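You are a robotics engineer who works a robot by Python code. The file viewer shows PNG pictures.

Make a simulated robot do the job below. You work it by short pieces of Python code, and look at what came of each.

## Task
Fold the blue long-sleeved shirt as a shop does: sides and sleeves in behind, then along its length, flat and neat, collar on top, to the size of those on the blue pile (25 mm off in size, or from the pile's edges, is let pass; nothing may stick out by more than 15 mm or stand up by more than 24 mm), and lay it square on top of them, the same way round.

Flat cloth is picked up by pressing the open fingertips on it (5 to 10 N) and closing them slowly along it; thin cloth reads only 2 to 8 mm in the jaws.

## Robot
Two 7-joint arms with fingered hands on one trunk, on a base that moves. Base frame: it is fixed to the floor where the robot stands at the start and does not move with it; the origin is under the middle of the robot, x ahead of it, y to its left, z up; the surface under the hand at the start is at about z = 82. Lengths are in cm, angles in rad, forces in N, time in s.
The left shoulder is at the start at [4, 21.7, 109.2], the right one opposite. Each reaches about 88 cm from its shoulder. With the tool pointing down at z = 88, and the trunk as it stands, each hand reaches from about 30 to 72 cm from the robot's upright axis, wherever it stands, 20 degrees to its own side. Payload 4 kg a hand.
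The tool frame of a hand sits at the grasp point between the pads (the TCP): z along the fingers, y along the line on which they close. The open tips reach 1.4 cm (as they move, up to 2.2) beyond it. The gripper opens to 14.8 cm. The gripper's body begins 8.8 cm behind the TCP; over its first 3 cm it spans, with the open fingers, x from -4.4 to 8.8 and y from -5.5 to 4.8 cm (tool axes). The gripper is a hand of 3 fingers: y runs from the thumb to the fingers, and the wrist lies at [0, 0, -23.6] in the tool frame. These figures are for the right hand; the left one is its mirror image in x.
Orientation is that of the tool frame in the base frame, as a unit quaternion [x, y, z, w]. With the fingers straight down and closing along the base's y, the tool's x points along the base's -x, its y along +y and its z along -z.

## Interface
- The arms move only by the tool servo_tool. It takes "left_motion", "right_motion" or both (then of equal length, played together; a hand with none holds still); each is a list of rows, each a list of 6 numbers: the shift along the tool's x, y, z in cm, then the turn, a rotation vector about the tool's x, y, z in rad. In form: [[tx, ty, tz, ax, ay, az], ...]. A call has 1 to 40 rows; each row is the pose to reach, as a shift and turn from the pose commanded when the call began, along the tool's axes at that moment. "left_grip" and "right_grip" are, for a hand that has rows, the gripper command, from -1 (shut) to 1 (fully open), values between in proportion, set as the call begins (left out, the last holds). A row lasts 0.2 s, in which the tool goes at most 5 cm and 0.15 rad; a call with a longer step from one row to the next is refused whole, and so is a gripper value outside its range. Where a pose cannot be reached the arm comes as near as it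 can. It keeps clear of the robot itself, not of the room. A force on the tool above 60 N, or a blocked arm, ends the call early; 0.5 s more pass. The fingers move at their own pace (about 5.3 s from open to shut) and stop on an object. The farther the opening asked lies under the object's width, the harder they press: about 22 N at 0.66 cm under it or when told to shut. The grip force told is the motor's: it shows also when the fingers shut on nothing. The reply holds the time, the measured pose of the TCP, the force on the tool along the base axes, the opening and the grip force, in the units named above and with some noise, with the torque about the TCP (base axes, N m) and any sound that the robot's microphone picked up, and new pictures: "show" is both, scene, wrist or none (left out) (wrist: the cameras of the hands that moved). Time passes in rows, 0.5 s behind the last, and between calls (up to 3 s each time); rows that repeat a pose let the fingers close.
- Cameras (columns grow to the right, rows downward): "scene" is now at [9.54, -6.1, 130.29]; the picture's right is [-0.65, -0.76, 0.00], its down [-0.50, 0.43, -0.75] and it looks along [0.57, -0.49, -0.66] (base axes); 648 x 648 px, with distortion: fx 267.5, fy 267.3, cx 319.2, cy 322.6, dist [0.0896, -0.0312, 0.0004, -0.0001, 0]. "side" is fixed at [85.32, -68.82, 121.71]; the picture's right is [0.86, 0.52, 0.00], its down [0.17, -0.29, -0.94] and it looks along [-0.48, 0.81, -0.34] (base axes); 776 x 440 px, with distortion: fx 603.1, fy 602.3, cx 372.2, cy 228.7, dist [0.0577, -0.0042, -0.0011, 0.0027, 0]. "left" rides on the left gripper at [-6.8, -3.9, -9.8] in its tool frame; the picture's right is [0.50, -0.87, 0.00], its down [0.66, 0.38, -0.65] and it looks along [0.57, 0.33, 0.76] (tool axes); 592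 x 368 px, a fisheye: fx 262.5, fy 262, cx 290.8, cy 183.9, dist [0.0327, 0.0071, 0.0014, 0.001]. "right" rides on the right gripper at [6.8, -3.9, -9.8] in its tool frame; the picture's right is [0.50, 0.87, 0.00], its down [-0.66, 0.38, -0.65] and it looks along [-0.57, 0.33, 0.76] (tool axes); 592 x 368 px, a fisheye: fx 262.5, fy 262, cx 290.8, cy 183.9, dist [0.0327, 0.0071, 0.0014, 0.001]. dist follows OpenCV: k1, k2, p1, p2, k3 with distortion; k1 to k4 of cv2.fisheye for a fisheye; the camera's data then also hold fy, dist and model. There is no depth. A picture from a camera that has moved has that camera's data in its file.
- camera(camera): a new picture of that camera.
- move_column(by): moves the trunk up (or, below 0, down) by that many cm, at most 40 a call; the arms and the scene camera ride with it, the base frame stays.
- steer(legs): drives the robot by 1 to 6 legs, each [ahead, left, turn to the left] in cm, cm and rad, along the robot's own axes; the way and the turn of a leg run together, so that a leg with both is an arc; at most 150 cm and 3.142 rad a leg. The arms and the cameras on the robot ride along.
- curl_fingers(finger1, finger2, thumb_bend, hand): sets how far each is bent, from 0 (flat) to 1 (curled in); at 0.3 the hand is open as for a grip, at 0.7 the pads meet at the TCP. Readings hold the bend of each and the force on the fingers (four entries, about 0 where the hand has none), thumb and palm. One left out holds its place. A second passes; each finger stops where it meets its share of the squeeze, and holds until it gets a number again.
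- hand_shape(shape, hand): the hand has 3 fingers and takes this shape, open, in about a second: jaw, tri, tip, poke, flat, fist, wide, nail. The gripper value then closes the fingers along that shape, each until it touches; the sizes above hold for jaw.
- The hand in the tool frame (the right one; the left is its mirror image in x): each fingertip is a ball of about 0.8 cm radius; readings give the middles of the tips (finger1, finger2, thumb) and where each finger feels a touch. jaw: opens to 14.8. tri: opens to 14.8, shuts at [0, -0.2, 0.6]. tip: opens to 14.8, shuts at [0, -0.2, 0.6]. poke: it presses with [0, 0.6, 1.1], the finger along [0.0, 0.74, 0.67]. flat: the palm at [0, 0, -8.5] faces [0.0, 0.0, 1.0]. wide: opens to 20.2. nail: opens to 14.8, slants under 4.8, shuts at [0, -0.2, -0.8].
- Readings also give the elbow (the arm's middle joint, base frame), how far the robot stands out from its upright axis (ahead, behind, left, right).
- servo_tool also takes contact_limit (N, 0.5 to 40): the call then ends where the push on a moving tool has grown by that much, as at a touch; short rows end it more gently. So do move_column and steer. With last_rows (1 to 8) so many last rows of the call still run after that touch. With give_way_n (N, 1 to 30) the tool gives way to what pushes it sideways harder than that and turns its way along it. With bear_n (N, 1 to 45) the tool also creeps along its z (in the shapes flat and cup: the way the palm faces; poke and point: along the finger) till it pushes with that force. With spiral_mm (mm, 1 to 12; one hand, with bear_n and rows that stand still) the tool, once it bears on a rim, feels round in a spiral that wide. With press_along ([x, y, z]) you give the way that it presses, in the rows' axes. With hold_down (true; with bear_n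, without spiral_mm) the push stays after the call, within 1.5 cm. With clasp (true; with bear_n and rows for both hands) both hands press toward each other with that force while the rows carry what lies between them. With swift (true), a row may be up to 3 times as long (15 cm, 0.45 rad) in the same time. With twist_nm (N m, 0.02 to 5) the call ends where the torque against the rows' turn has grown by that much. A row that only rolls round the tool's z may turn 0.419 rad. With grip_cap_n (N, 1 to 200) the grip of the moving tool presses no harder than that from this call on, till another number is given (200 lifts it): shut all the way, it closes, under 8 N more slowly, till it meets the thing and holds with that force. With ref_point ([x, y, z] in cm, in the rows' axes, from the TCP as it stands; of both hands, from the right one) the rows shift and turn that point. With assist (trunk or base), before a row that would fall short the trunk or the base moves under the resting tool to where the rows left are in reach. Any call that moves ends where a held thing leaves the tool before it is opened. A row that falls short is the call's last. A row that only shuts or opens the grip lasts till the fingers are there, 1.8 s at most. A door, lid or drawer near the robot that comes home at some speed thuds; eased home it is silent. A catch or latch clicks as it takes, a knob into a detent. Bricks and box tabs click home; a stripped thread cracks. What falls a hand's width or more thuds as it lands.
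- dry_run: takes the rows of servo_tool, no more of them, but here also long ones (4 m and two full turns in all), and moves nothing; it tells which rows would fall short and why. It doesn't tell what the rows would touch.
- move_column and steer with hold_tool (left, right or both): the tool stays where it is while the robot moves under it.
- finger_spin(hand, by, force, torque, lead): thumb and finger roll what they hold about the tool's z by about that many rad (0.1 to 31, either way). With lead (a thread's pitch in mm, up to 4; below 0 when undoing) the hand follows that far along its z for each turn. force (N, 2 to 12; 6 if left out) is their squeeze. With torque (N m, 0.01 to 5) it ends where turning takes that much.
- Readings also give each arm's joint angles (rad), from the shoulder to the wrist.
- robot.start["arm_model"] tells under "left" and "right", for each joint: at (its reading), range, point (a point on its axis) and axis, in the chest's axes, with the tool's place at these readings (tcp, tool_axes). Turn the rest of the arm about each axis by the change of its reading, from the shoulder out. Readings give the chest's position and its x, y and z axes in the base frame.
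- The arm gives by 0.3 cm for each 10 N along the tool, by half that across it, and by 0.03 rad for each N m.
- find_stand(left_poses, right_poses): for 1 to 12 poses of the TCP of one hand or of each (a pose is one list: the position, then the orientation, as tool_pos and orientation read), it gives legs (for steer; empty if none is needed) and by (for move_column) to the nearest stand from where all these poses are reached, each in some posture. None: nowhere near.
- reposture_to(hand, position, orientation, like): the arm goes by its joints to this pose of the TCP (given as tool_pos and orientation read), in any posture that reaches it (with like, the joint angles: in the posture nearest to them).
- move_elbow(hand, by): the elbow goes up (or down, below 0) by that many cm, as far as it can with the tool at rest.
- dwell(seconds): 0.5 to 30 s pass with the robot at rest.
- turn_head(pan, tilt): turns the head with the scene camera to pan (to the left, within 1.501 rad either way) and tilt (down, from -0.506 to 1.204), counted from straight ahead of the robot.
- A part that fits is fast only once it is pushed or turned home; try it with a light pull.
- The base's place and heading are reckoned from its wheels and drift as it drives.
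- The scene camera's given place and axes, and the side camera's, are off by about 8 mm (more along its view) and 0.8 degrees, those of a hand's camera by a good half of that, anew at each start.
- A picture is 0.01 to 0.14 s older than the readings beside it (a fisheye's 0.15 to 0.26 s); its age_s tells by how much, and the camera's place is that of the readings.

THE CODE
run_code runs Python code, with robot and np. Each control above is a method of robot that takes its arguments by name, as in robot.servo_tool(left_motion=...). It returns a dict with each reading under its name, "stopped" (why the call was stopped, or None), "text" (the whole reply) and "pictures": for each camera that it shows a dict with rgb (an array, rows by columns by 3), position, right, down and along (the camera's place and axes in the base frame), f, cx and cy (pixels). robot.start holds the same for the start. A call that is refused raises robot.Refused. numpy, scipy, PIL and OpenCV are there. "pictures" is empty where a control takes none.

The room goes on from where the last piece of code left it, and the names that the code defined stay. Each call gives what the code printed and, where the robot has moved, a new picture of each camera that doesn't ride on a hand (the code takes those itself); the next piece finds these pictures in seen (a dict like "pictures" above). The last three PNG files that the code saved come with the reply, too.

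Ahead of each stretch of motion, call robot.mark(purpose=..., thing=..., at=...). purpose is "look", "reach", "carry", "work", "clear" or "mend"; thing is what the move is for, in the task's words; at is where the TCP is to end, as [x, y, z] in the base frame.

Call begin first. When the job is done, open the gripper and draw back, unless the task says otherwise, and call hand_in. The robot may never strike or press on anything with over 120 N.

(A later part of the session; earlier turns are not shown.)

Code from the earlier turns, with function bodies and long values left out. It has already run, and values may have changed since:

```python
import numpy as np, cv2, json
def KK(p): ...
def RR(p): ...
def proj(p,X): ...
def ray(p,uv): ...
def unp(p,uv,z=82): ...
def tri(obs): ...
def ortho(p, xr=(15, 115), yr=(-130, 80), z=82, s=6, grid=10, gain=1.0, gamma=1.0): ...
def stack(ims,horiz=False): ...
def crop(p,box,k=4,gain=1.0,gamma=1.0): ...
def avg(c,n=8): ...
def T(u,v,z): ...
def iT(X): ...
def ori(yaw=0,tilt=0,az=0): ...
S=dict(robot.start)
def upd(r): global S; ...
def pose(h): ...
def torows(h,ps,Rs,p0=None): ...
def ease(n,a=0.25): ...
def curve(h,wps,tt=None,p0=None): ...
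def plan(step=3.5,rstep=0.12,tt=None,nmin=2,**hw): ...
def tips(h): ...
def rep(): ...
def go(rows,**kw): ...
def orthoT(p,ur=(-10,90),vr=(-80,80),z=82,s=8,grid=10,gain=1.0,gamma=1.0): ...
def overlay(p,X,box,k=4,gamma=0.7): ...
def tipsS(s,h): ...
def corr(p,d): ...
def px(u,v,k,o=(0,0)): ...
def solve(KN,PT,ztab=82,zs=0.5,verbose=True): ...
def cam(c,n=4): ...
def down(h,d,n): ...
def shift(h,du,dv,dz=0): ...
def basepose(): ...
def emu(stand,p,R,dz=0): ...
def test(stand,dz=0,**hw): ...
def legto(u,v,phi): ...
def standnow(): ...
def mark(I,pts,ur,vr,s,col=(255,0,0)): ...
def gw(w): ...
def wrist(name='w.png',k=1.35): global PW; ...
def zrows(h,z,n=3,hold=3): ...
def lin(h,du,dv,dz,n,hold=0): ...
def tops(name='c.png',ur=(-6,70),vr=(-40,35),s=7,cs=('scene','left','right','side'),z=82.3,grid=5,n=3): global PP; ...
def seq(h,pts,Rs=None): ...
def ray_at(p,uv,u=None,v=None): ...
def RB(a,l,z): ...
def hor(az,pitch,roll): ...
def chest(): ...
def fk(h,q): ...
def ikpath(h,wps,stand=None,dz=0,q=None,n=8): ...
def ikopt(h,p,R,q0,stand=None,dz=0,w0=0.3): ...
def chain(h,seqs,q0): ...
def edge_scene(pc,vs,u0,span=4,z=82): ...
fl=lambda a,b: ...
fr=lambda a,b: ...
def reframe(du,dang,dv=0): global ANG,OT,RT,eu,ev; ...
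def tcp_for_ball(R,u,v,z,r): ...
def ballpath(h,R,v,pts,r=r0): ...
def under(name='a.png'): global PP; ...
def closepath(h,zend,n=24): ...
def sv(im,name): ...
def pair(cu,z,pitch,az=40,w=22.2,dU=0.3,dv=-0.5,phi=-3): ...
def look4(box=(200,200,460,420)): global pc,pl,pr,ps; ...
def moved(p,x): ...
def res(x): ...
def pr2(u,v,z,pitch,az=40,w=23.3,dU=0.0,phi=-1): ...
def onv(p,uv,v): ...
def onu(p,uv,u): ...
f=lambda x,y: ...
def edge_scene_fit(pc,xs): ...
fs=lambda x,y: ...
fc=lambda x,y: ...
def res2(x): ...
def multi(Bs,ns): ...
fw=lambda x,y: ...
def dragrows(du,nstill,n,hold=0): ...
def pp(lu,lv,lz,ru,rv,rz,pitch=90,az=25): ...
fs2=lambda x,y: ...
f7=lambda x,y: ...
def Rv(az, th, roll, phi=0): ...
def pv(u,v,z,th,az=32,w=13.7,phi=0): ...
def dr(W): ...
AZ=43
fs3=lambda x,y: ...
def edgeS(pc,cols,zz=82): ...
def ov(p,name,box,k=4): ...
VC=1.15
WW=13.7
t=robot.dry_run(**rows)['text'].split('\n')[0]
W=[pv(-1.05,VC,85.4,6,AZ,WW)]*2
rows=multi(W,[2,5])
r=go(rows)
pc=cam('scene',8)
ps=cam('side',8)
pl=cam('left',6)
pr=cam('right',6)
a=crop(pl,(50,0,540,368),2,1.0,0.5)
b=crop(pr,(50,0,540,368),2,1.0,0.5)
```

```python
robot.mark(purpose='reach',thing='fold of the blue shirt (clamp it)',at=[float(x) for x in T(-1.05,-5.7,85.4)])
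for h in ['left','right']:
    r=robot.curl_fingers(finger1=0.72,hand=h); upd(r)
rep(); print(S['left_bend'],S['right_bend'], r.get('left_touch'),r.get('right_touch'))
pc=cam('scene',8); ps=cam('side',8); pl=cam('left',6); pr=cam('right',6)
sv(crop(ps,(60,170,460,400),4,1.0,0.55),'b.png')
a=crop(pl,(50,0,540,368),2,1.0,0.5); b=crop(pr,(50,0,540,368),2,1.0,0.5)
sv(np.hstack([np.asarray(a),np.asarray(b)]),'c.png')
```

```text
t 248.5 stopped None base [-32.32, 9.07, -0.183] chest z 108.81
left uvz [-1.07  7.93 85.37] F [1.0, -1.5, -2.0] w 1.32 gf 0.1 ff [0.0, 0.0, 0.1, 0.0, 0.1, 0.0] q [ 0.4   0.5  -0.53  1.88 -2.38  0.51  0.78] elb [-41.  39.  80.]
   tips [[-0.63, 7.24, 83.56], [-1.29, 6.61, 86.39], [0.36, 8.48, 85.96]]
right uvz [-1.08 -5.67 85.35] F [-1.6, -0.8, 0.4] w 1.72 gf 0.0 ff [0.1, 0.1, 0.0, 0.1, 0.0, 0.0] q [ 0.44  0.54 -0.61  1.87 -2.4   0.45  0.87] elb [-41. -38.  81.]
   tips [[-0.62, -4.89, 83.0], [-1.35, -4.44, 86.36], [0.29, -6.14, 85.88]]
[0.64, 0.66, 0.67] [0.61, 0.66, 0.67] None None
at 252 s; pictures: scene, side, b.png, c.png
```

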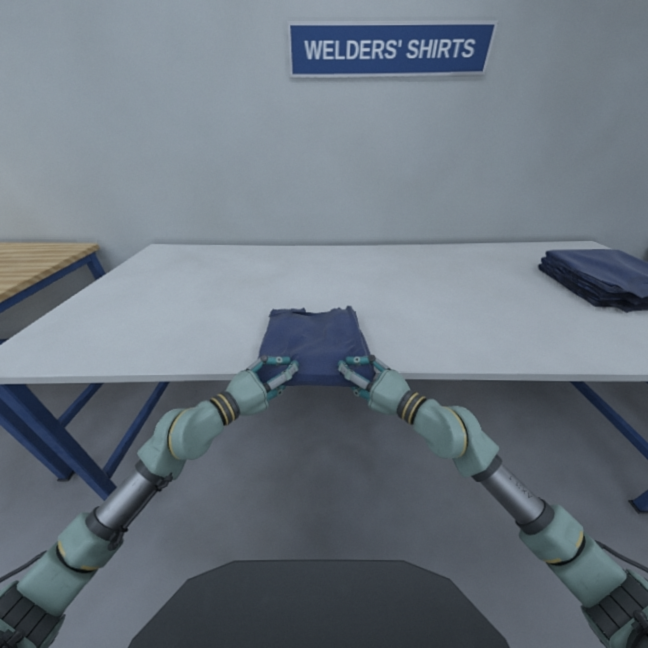

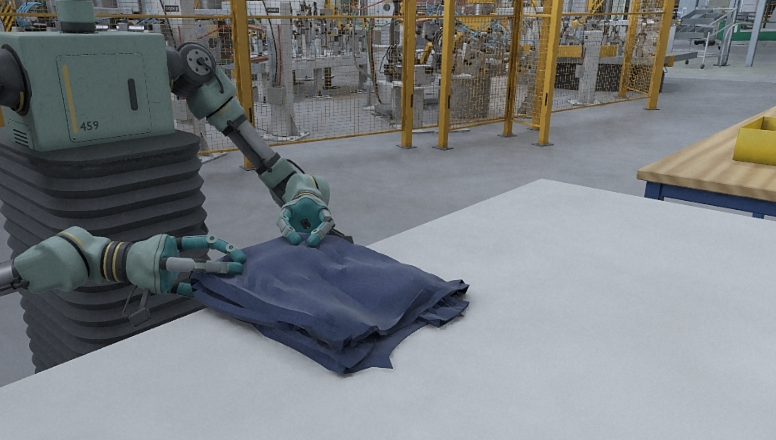

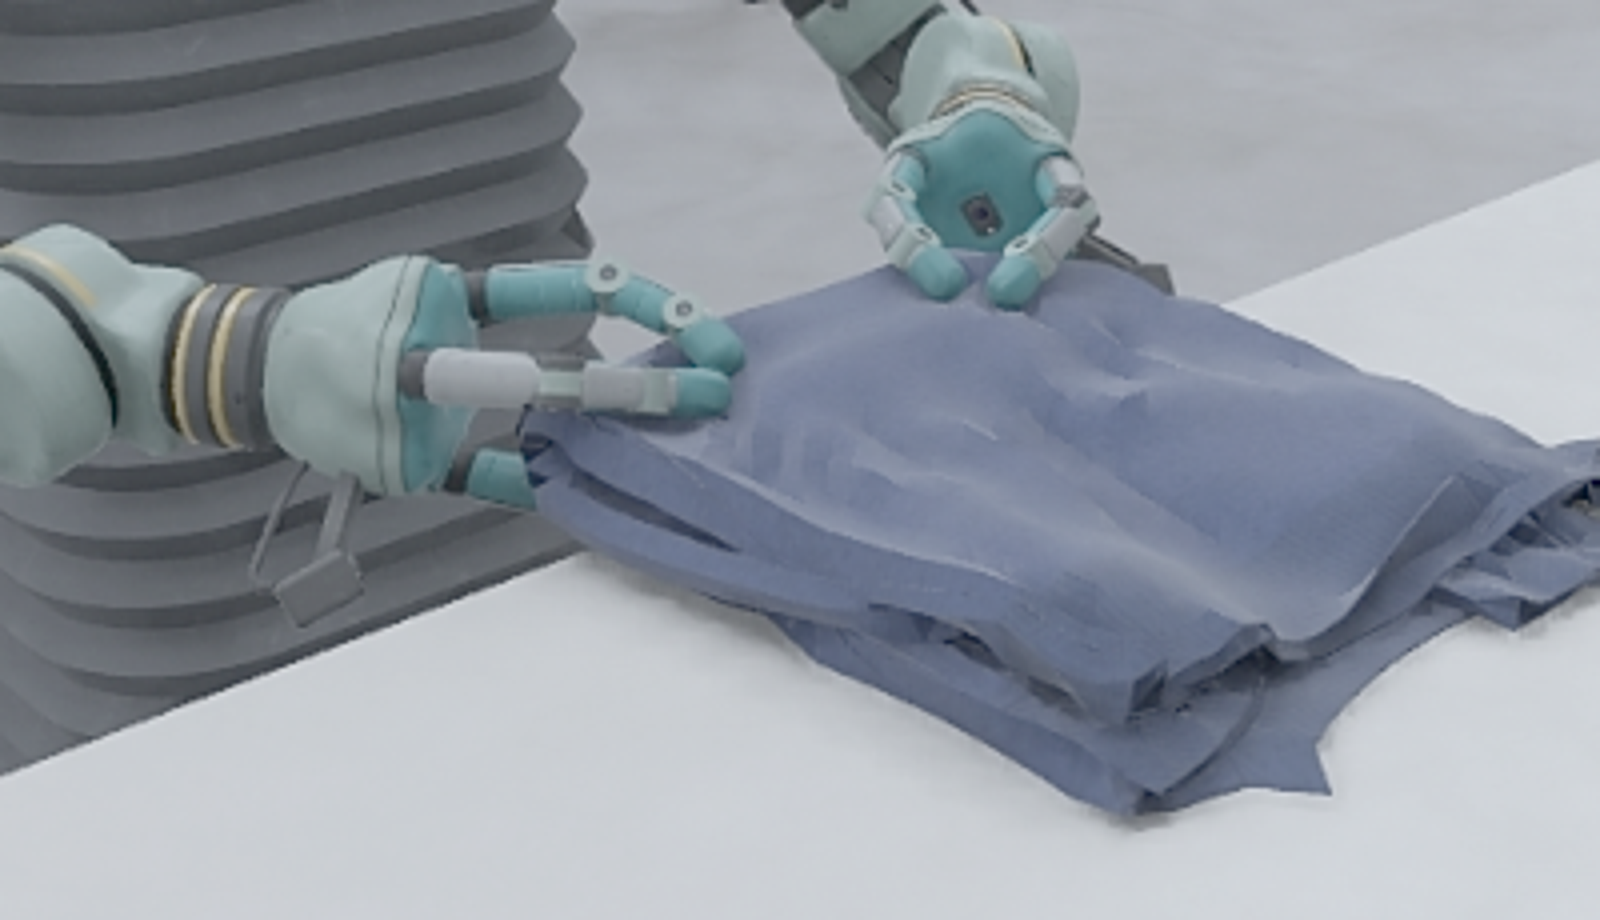

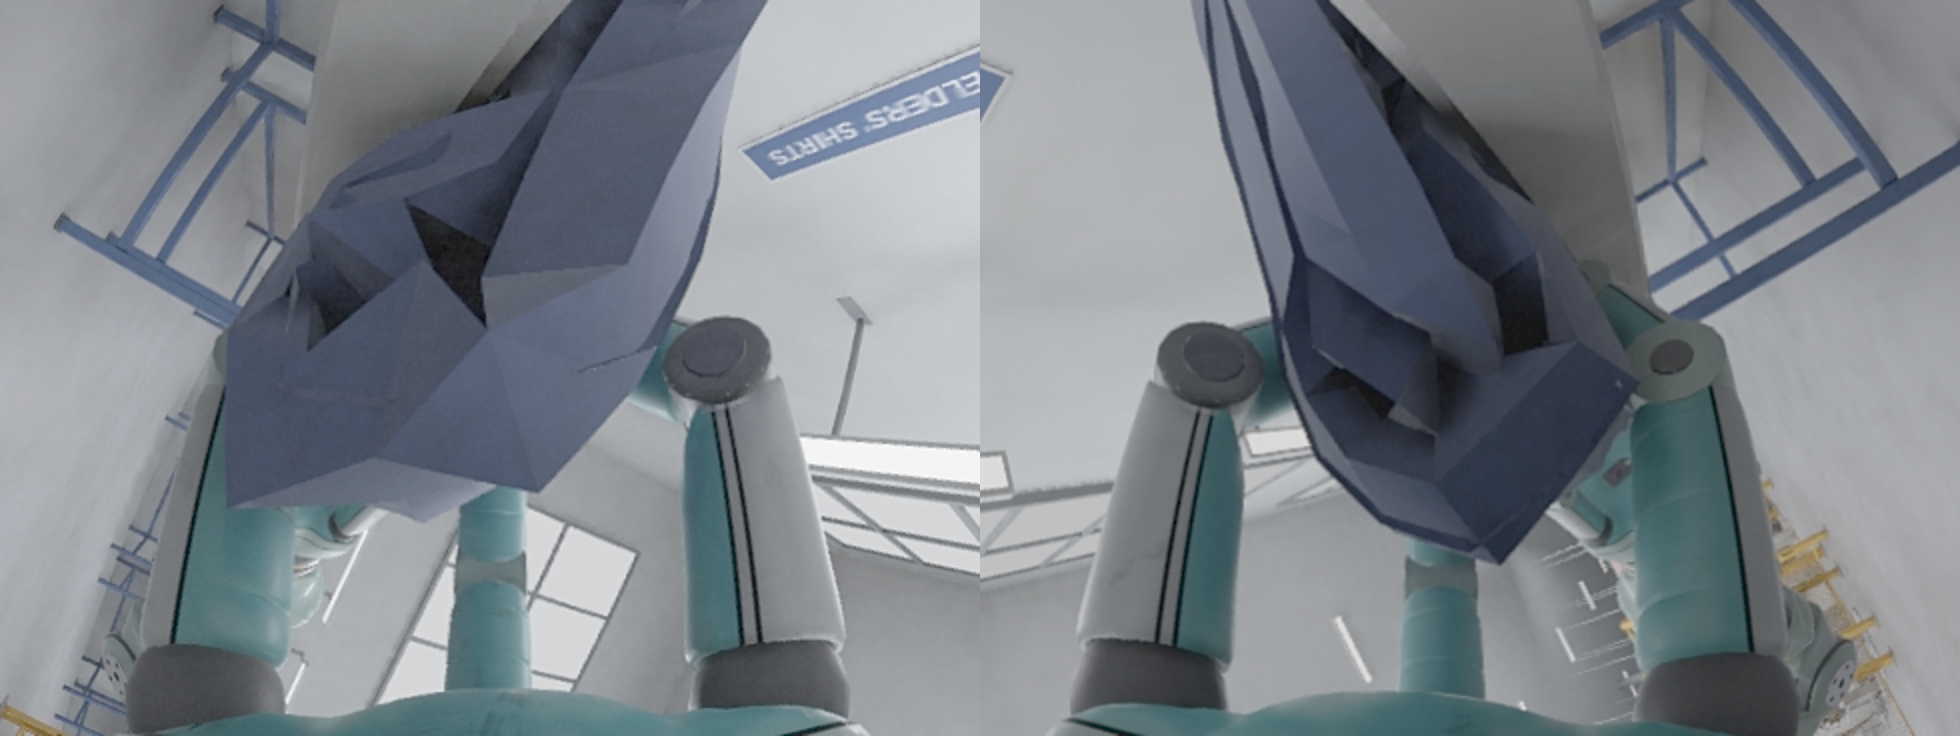

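```python
r=go({'left_motion':[[0]*6]*4,'right_motion':[[0]*6]*4},left_grip=-1,right_grip=-1); rep(); print(S['left_bend'],S['right_bend'])
pc=cam('scene',8); ps=cam('side',8); pl=cam('left',6); pr=cam('right',6)
sv(crop(ps,(60,170,460,400),4,1.0,0.55),'b.png')
a=crop(pl,(50,0,540,368),2,1.0,0.5); b=crop(pr,(50,0,540,368),2,1.0,0.5)
sv(np.hstack([np.asarray(a),np.asarray(b)]),'c.png')
sv(crop(pc,(220,290,420,420),7,1.0,0.55),'a.png')
```

```text
t 255.2 stopped None base [-32.32, 9.07, -0.183] chest z 108.81
left uvz [-1.06  7.92 85.38] F [0.9, -2.5, -2.2] w 0.46 gf 18.7 ff [0.0, 0.0, 0.0, 0.0, 0.0, 0.0] q [ 0.4   0.5  -0.53  1.88 -2.38  0.51  0.78] elb [-41.  39.  80.]
   tips [[-0.8, 7.34, 83.66], [-0.79, 7.46, 85.91], [-0.05, 8.14, 85.76]]
right uvz [-1.06 -5.65 85.35] F [-1.0, -0.3, 0.4] w 0.58 gf 17.9 ff [0.0, 0.0, 0.0, 0.1, 0.0, 0.1] q [ 0.44  0.54 -0.61  1.87 -2.4   0.45  0.87] elb [-40. -38.  81.]
   tips [[-0.72, -5.06, 83.15], [-0.74, -5.03, 85.87], [-0.2, -5.86, 85.68]]
[0.64, 0.71, 0.68] [0.62, 0.71, 0.69]
at 255 s; pictures: scene, side, b.png, c.png, a.png
```

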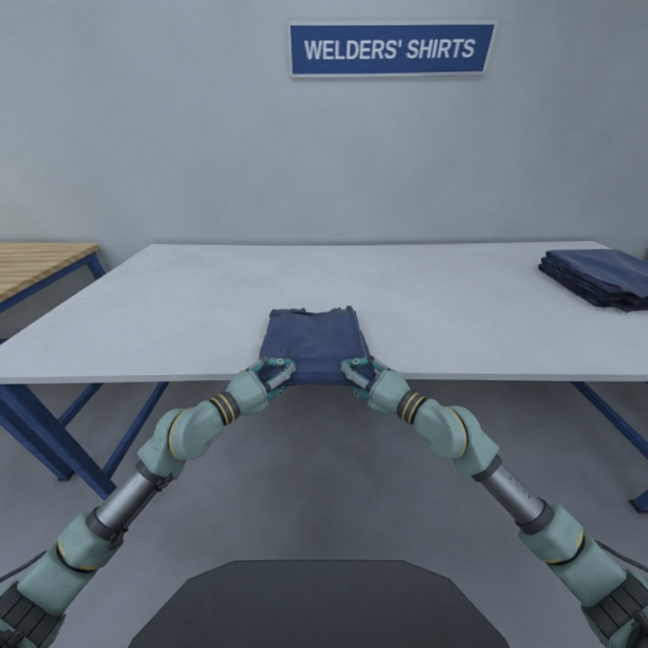

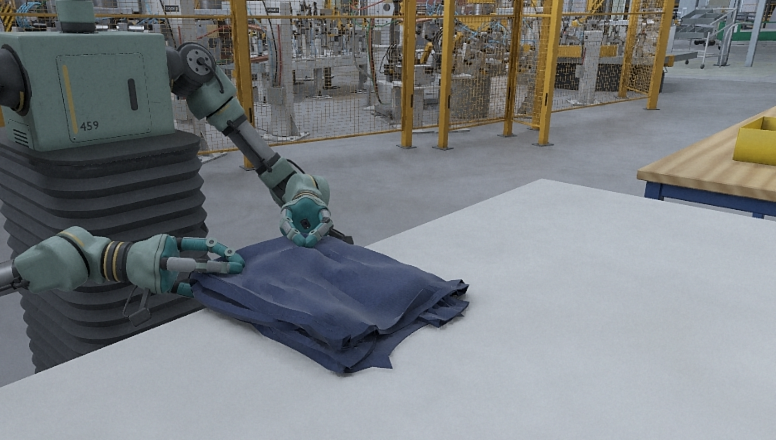

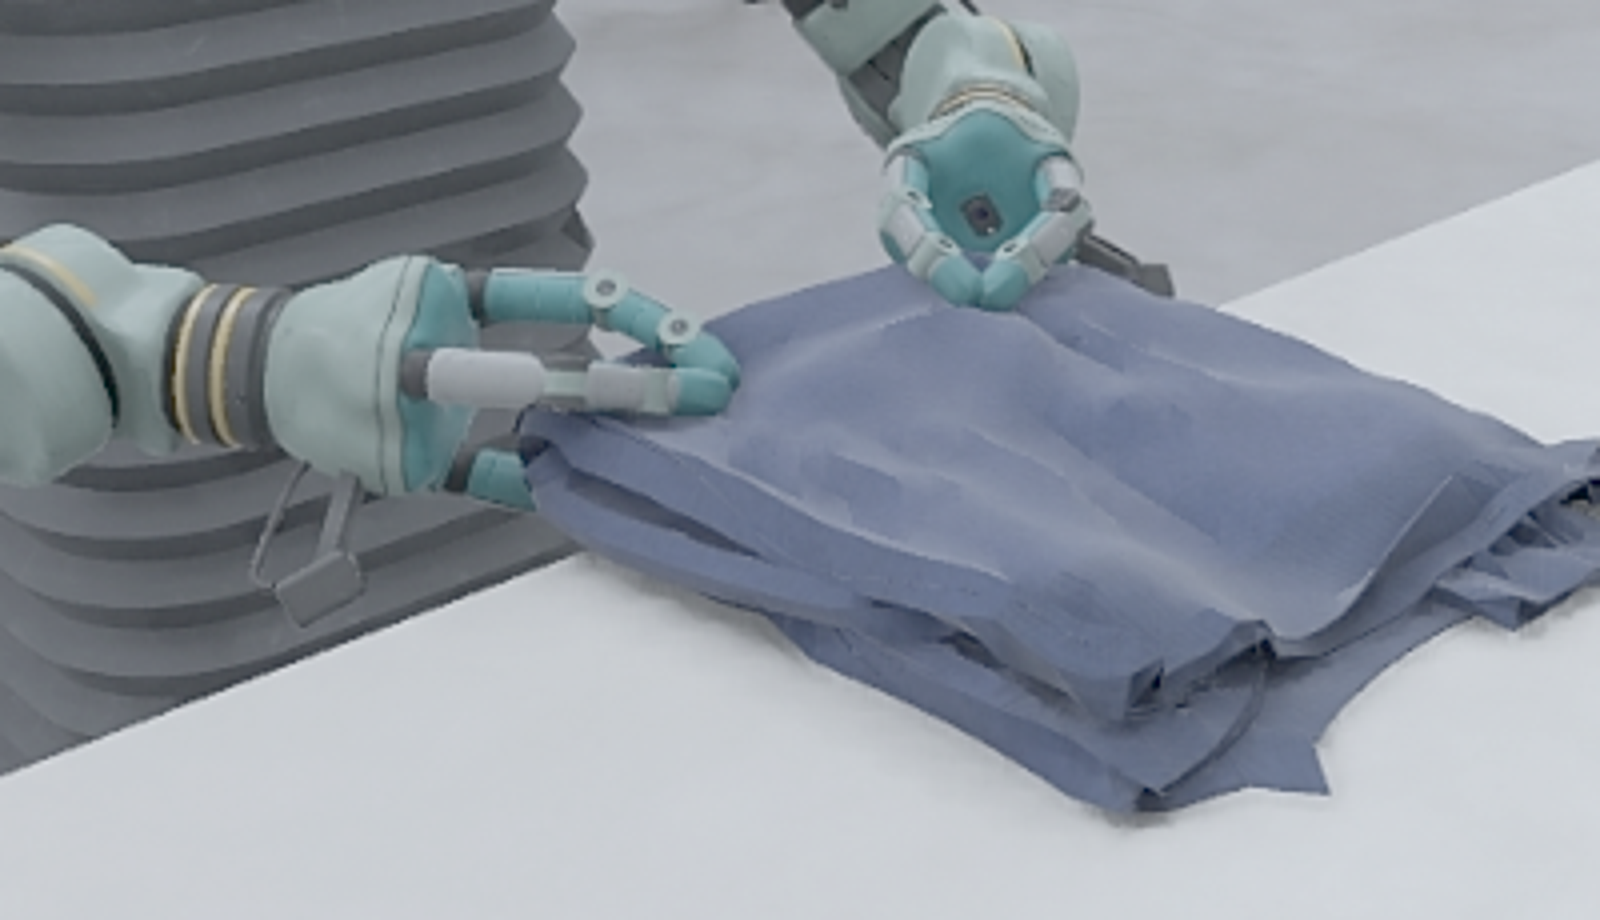

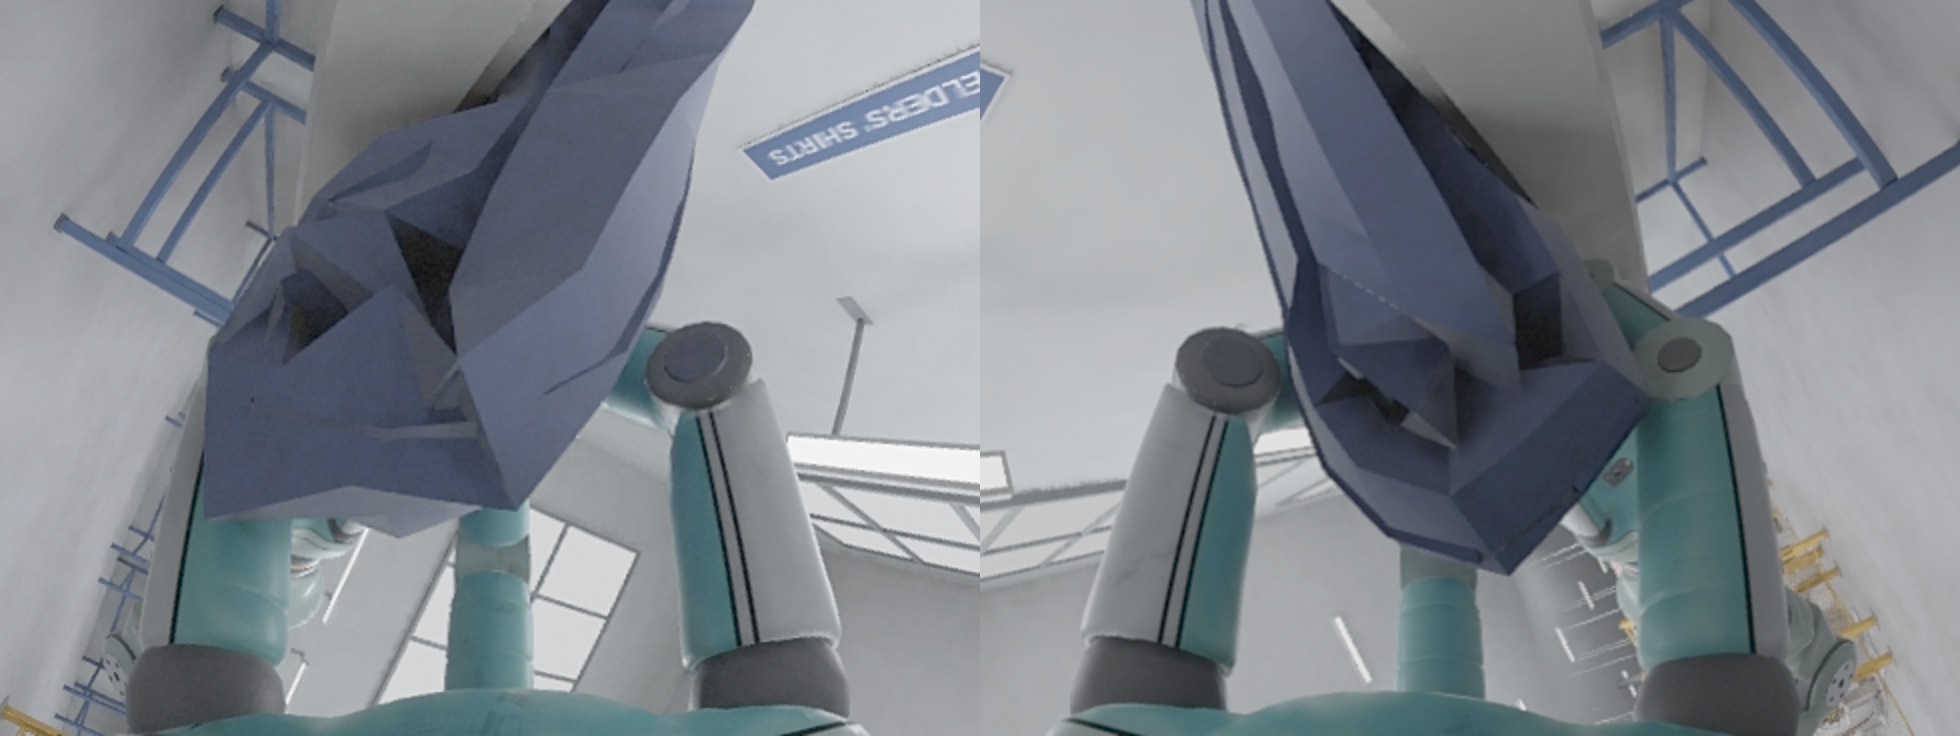

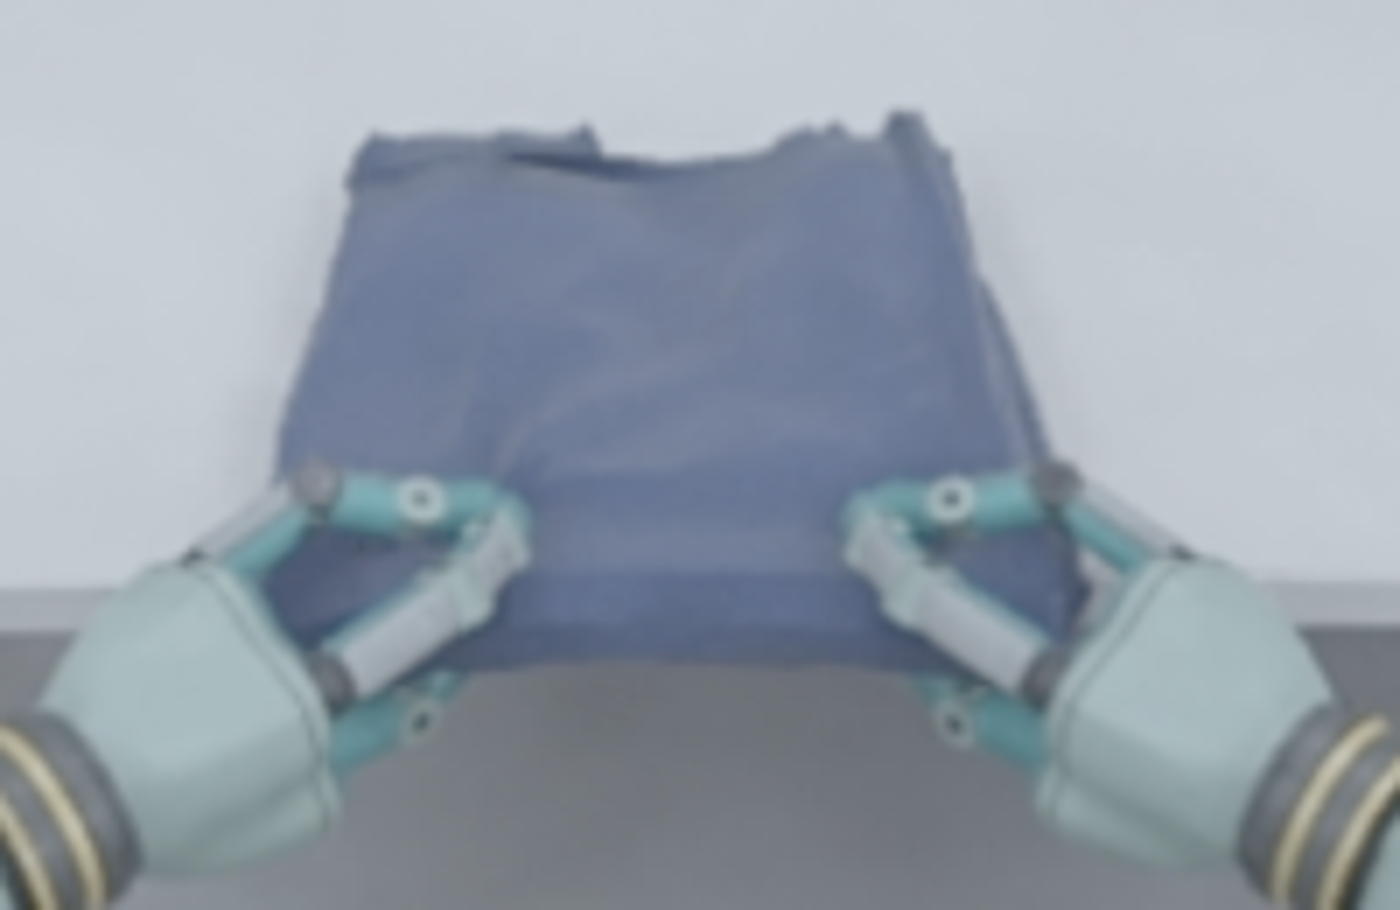

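```python
robot.mark(purpose='carry',thing='folded blue shirt (lift it by its fold so the collar side comes to the front)',at=[float(x) for x in T(-6,-5.7,118)])
W=[pv(-1.3,VC,90,16,AZ,WW),pv(-1.6,VC,96,30,AZ,WW),pv(-2,VC,102,43,AZ,WW)]
rows=plan(step=1.5,left=[w[0] for w in W],right=[w[1] for w in W]); t=robot.dry_run(**rows)['text'].split('\n')[0]; print(len(rows['left_motion']),t)
if 'every' in t:
    r=go(rows); rep()
    pc=cam('scene',8); ps=cam('side',8); pl=cam('left',6); pr=cam('right',6)
    sv(crop(ps,(100,100,500,400),4,1.0,0.55),'b.png')
    a=crop(pl,(50,0,540,368),2,1.0,0.5); b=crop(pr,(50,0,540,368),2,1.0,0.5)
    sv(np.hstack([np.asarray(a),np.asarray(b)]),'c.png')
    sv(crop(pc,(220,270,420,420),7,1.0,0.55),'a.png')
```

```text
15 every row is in reach
t 258.7 stopped None base [-32.32, 9.07, -0.183] chest z 108.91
left uvz [ -1.99   8.04 101.94] F [-0.1, -3.1, -2.3] w 0.46 gf 18.4 ff [0.0, 0.0, 0.1, 0.1, 0.0, 0.0] q [ 1.03  0.54 -0.55  1.97 -2.46  1.59  1.26] elb [-27.  40.  95.]
   tips [[-2.76, 7.41, 100.28], [-1.46, 7.58, 102.2], [-0.96, 8.27, 101.63]]
right uvz [ -2.08  -5.67 101.96] F [-0.5, 1.2, 0.0] w 0.56 gf 18.0 ff [0.0, 0.0, 0.1, 0.0, 0.0, 0.1] q [ 1.05  0.56 -0.6   1.96 -2.41  1.52  1.29] elb [-28. -39.  95.]
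   tips [[-3.07, -5.12, 100.07], [-1.51, -5.05, 102.18], [-1.21, -5.88, 101.69]]
at 259 s; pictures: scene, side, b.png, c.png, a.png
```

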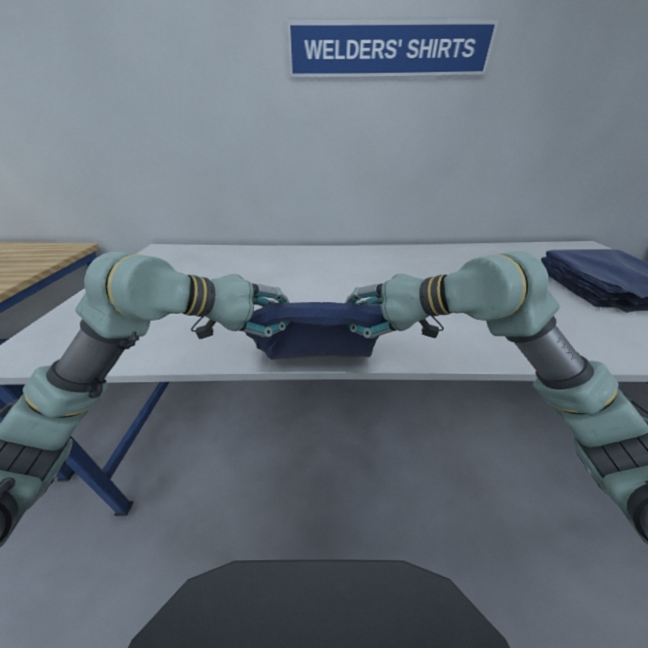

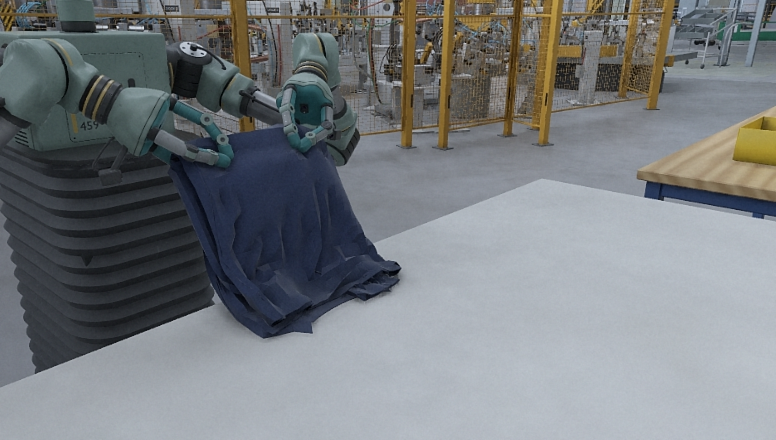

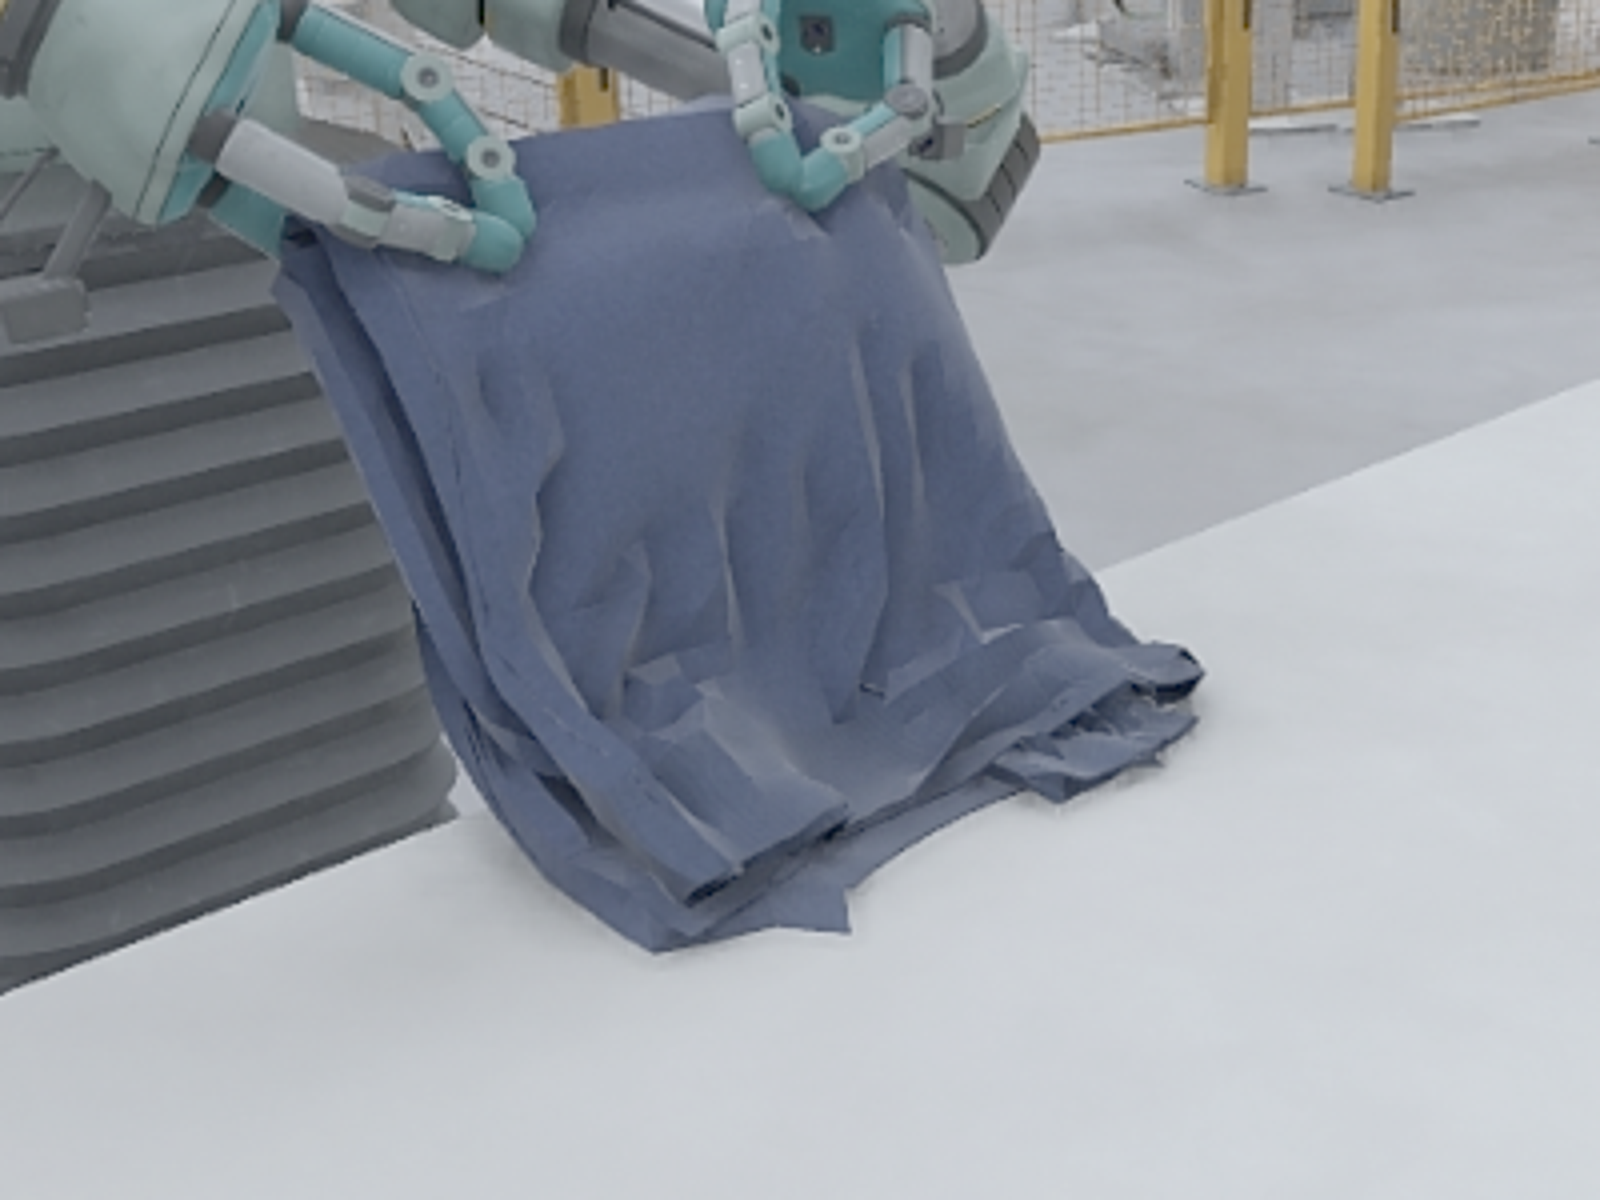

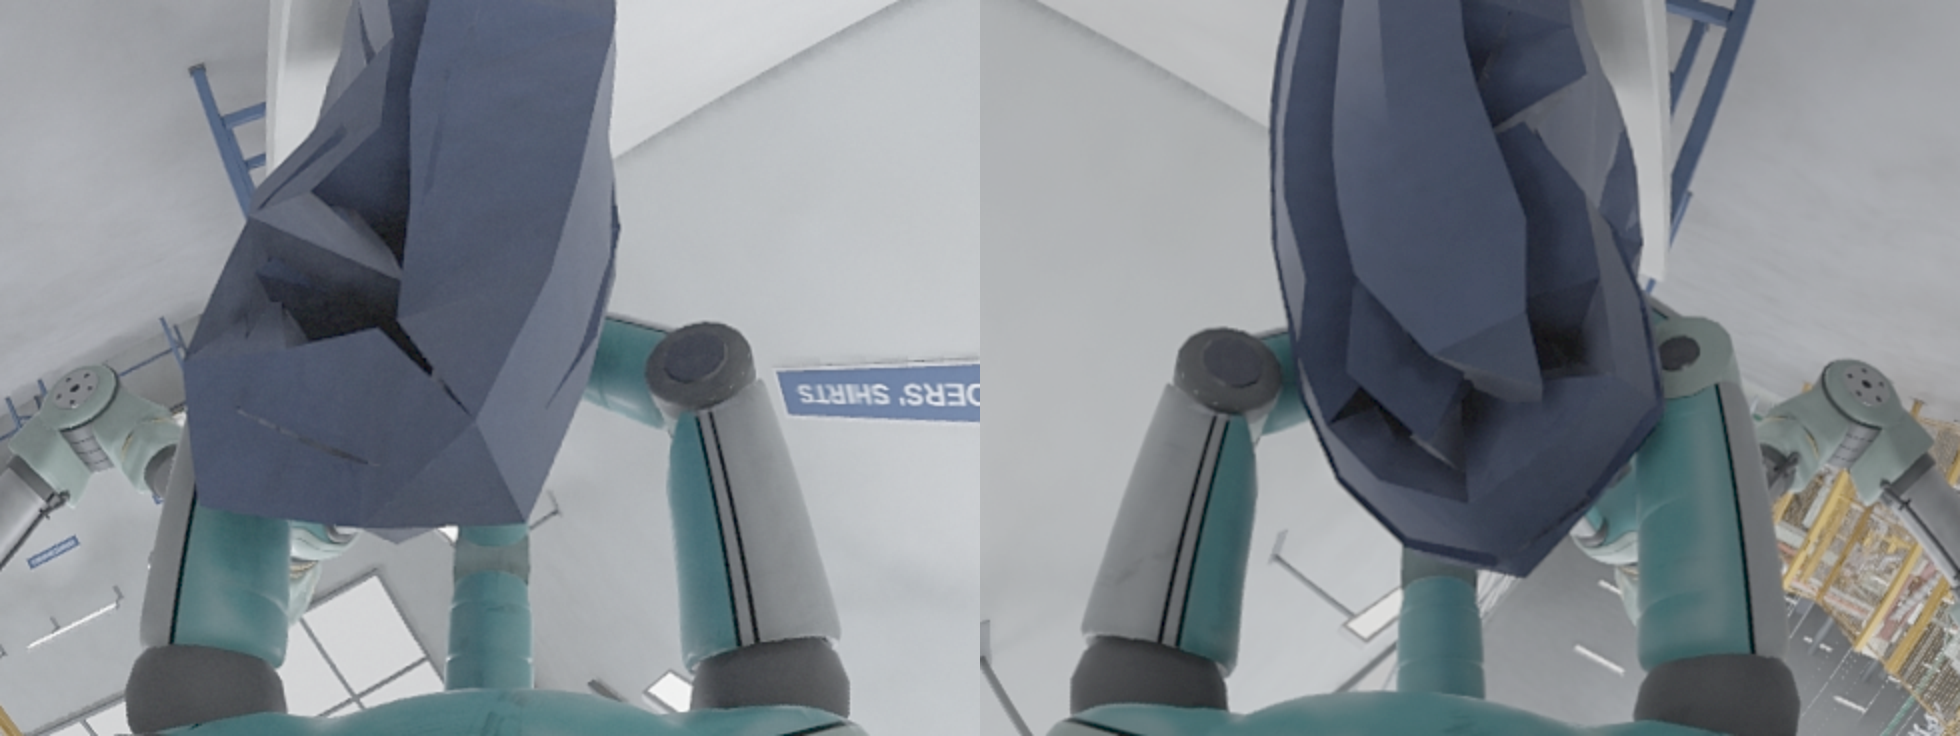

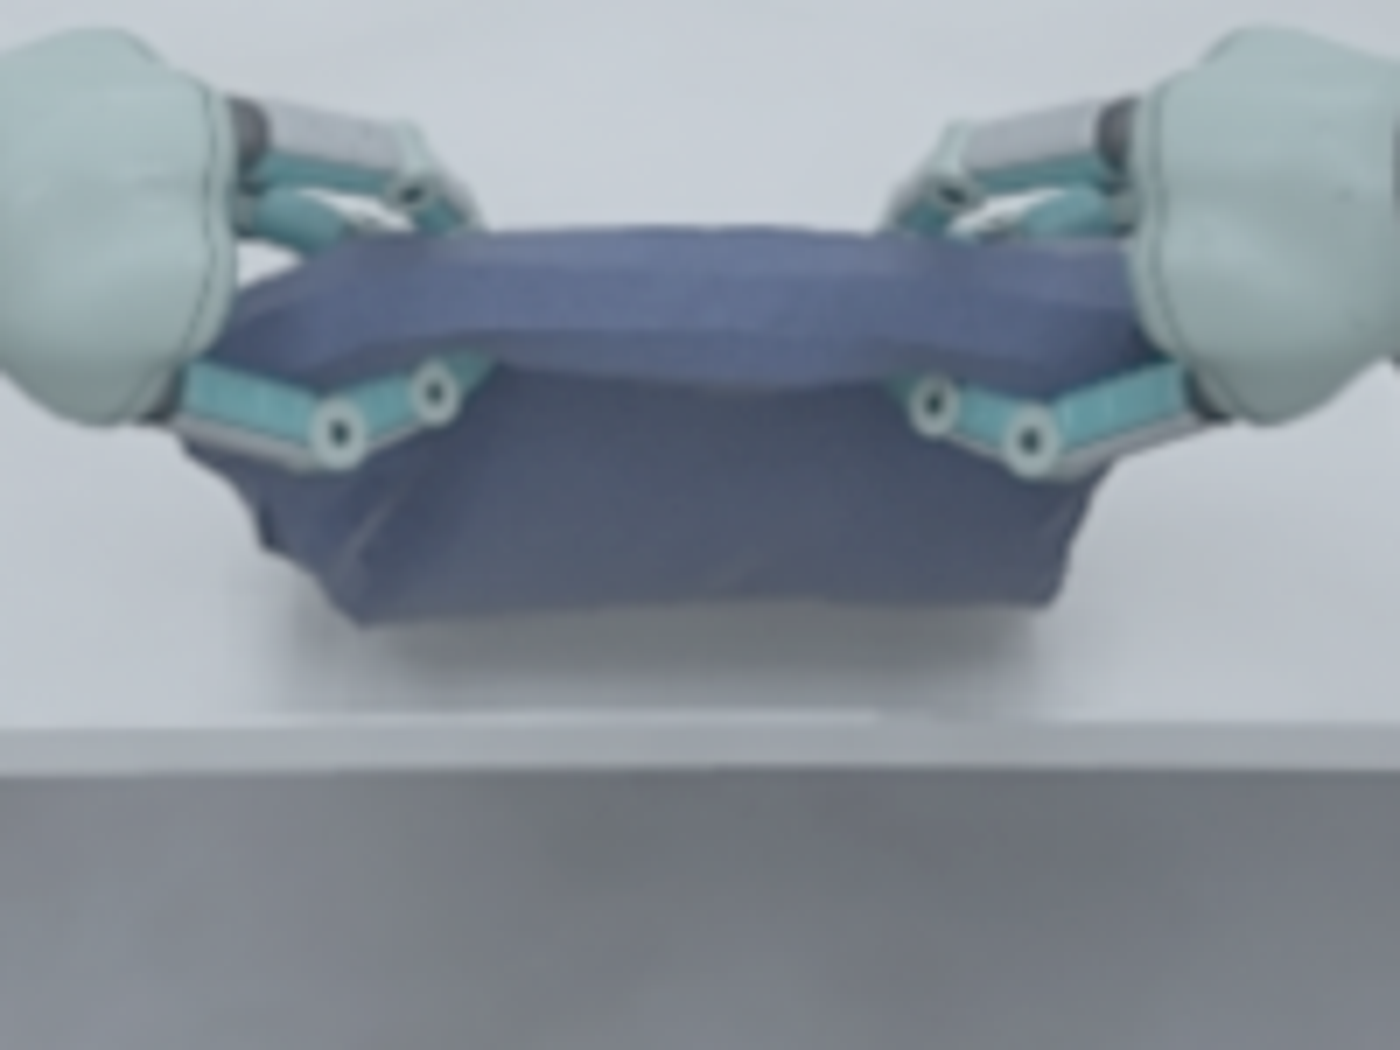

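```python
rep()
W=[pv(-1.8,VC,108,55,AZ,WW),pv(-1.8,VC,114,63,AZ,WW),pv(-2.5,VC,118.5,66,AZ,WW)]
rows=plan(step=1.2,left=[w[0] for w in W],right=[w[1] for w in W]); t=robot.dry_run(**rows)['text'].split('\n')[0]; print(len(rows['left_motion']),t)
z_now=iT(pose('right')[0])[2]
if 'every' in t and abs(z_now-102)<1:
    r=go(rows); rep()
    pc=cam('scene',8); ps=cam('side',8); pl=cam('left',6); pr=cam('right',6)
    sv(crop(ps,(80,0,480,360),4,1.0,0.55),'b.png')
    a=crop(pl,(50,0,540,368),2,1.0,0.5); b=crop(pr,(50,0,540,368),2,1.0,0.5)
    sv(np.hstack([np.asarray(a),np.asarray(b)]),'c.png')
    sv(crop(pc,(200,190,440,400),6,1.0,0.55),'a.png')
```

```text
t 258.7 stopped None base [-32.32, 9.07, -0.183] chest z 108.91
left uvz [ -1.99   8.04 101.94] F [-0.1, -3.1, -2.3] w 0.46 gf 18.4 ff [0.0, 0.0, 0.1, 0.1, 0.0, 0.0] q [ 1.03  0.54 -0.55  1.97 -2.46  1.59  1.26] elb [-27.  40.  95.]
   tips [[-2.76, 7.41, 100.28], [-1.46, 7.58, 102.2], [-0.96, 8.27, 101.63]]
right uvz [ -2.08  -5.67 101.96] F [-0.5, 1.2, 0.0] w 0.56 gf 18.0 ff [0.0, 0.0, 0.1, 0.0, 0.0, 0.1] q [ 1.05  0.56 -0.6   1.96 -2.41  1.52  1.29] elb [-28. -39.  95.]
   tips [[-3.07, -5.12, 100.07], [-1.51, -5.05, 102.18], [-1.21, -5.88, 101.69]]
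18 every row is in reach
t 263.2 stopped None base [-32.32, 9.07, -0.183] chest z 108.91
left uvz [ -2.51   7.97 118.5 ] F [0.6, -3.8, -4.0] w 0.46 gf 18.3 ff [0.1, 0.1, 0.1, 0.0, 0.0, 0.1] q [ 1.62  0.44 -0.68  1.44 -2.21  2.02  1.25] elb [-22.  37. 113.]
   tips [[-3.86, 7.34, 117.26], [-1.92, 7.51, 118.53], [-1.68, 8.2, 117.82]]
right uvz [ -2.43  -5.67 118.57] F [0.3, 2.0, -0.8] w 0.56 gf 17.9 ff [0.0, 0.0, 0.0, 0.1, 0.0, 0.1] q [ 1.64  0.45 -0.72  1.42 -2.16  1.98  1.26] elb [-23. -35. 114.]
   tips [[-4.08, -5.12, 117.23], [-1.82, -5.05, 118.55], [-1.74, -5.88, 117.98]]
at 265 s; pictures: scene, side, b.png, c.png, a.png
```

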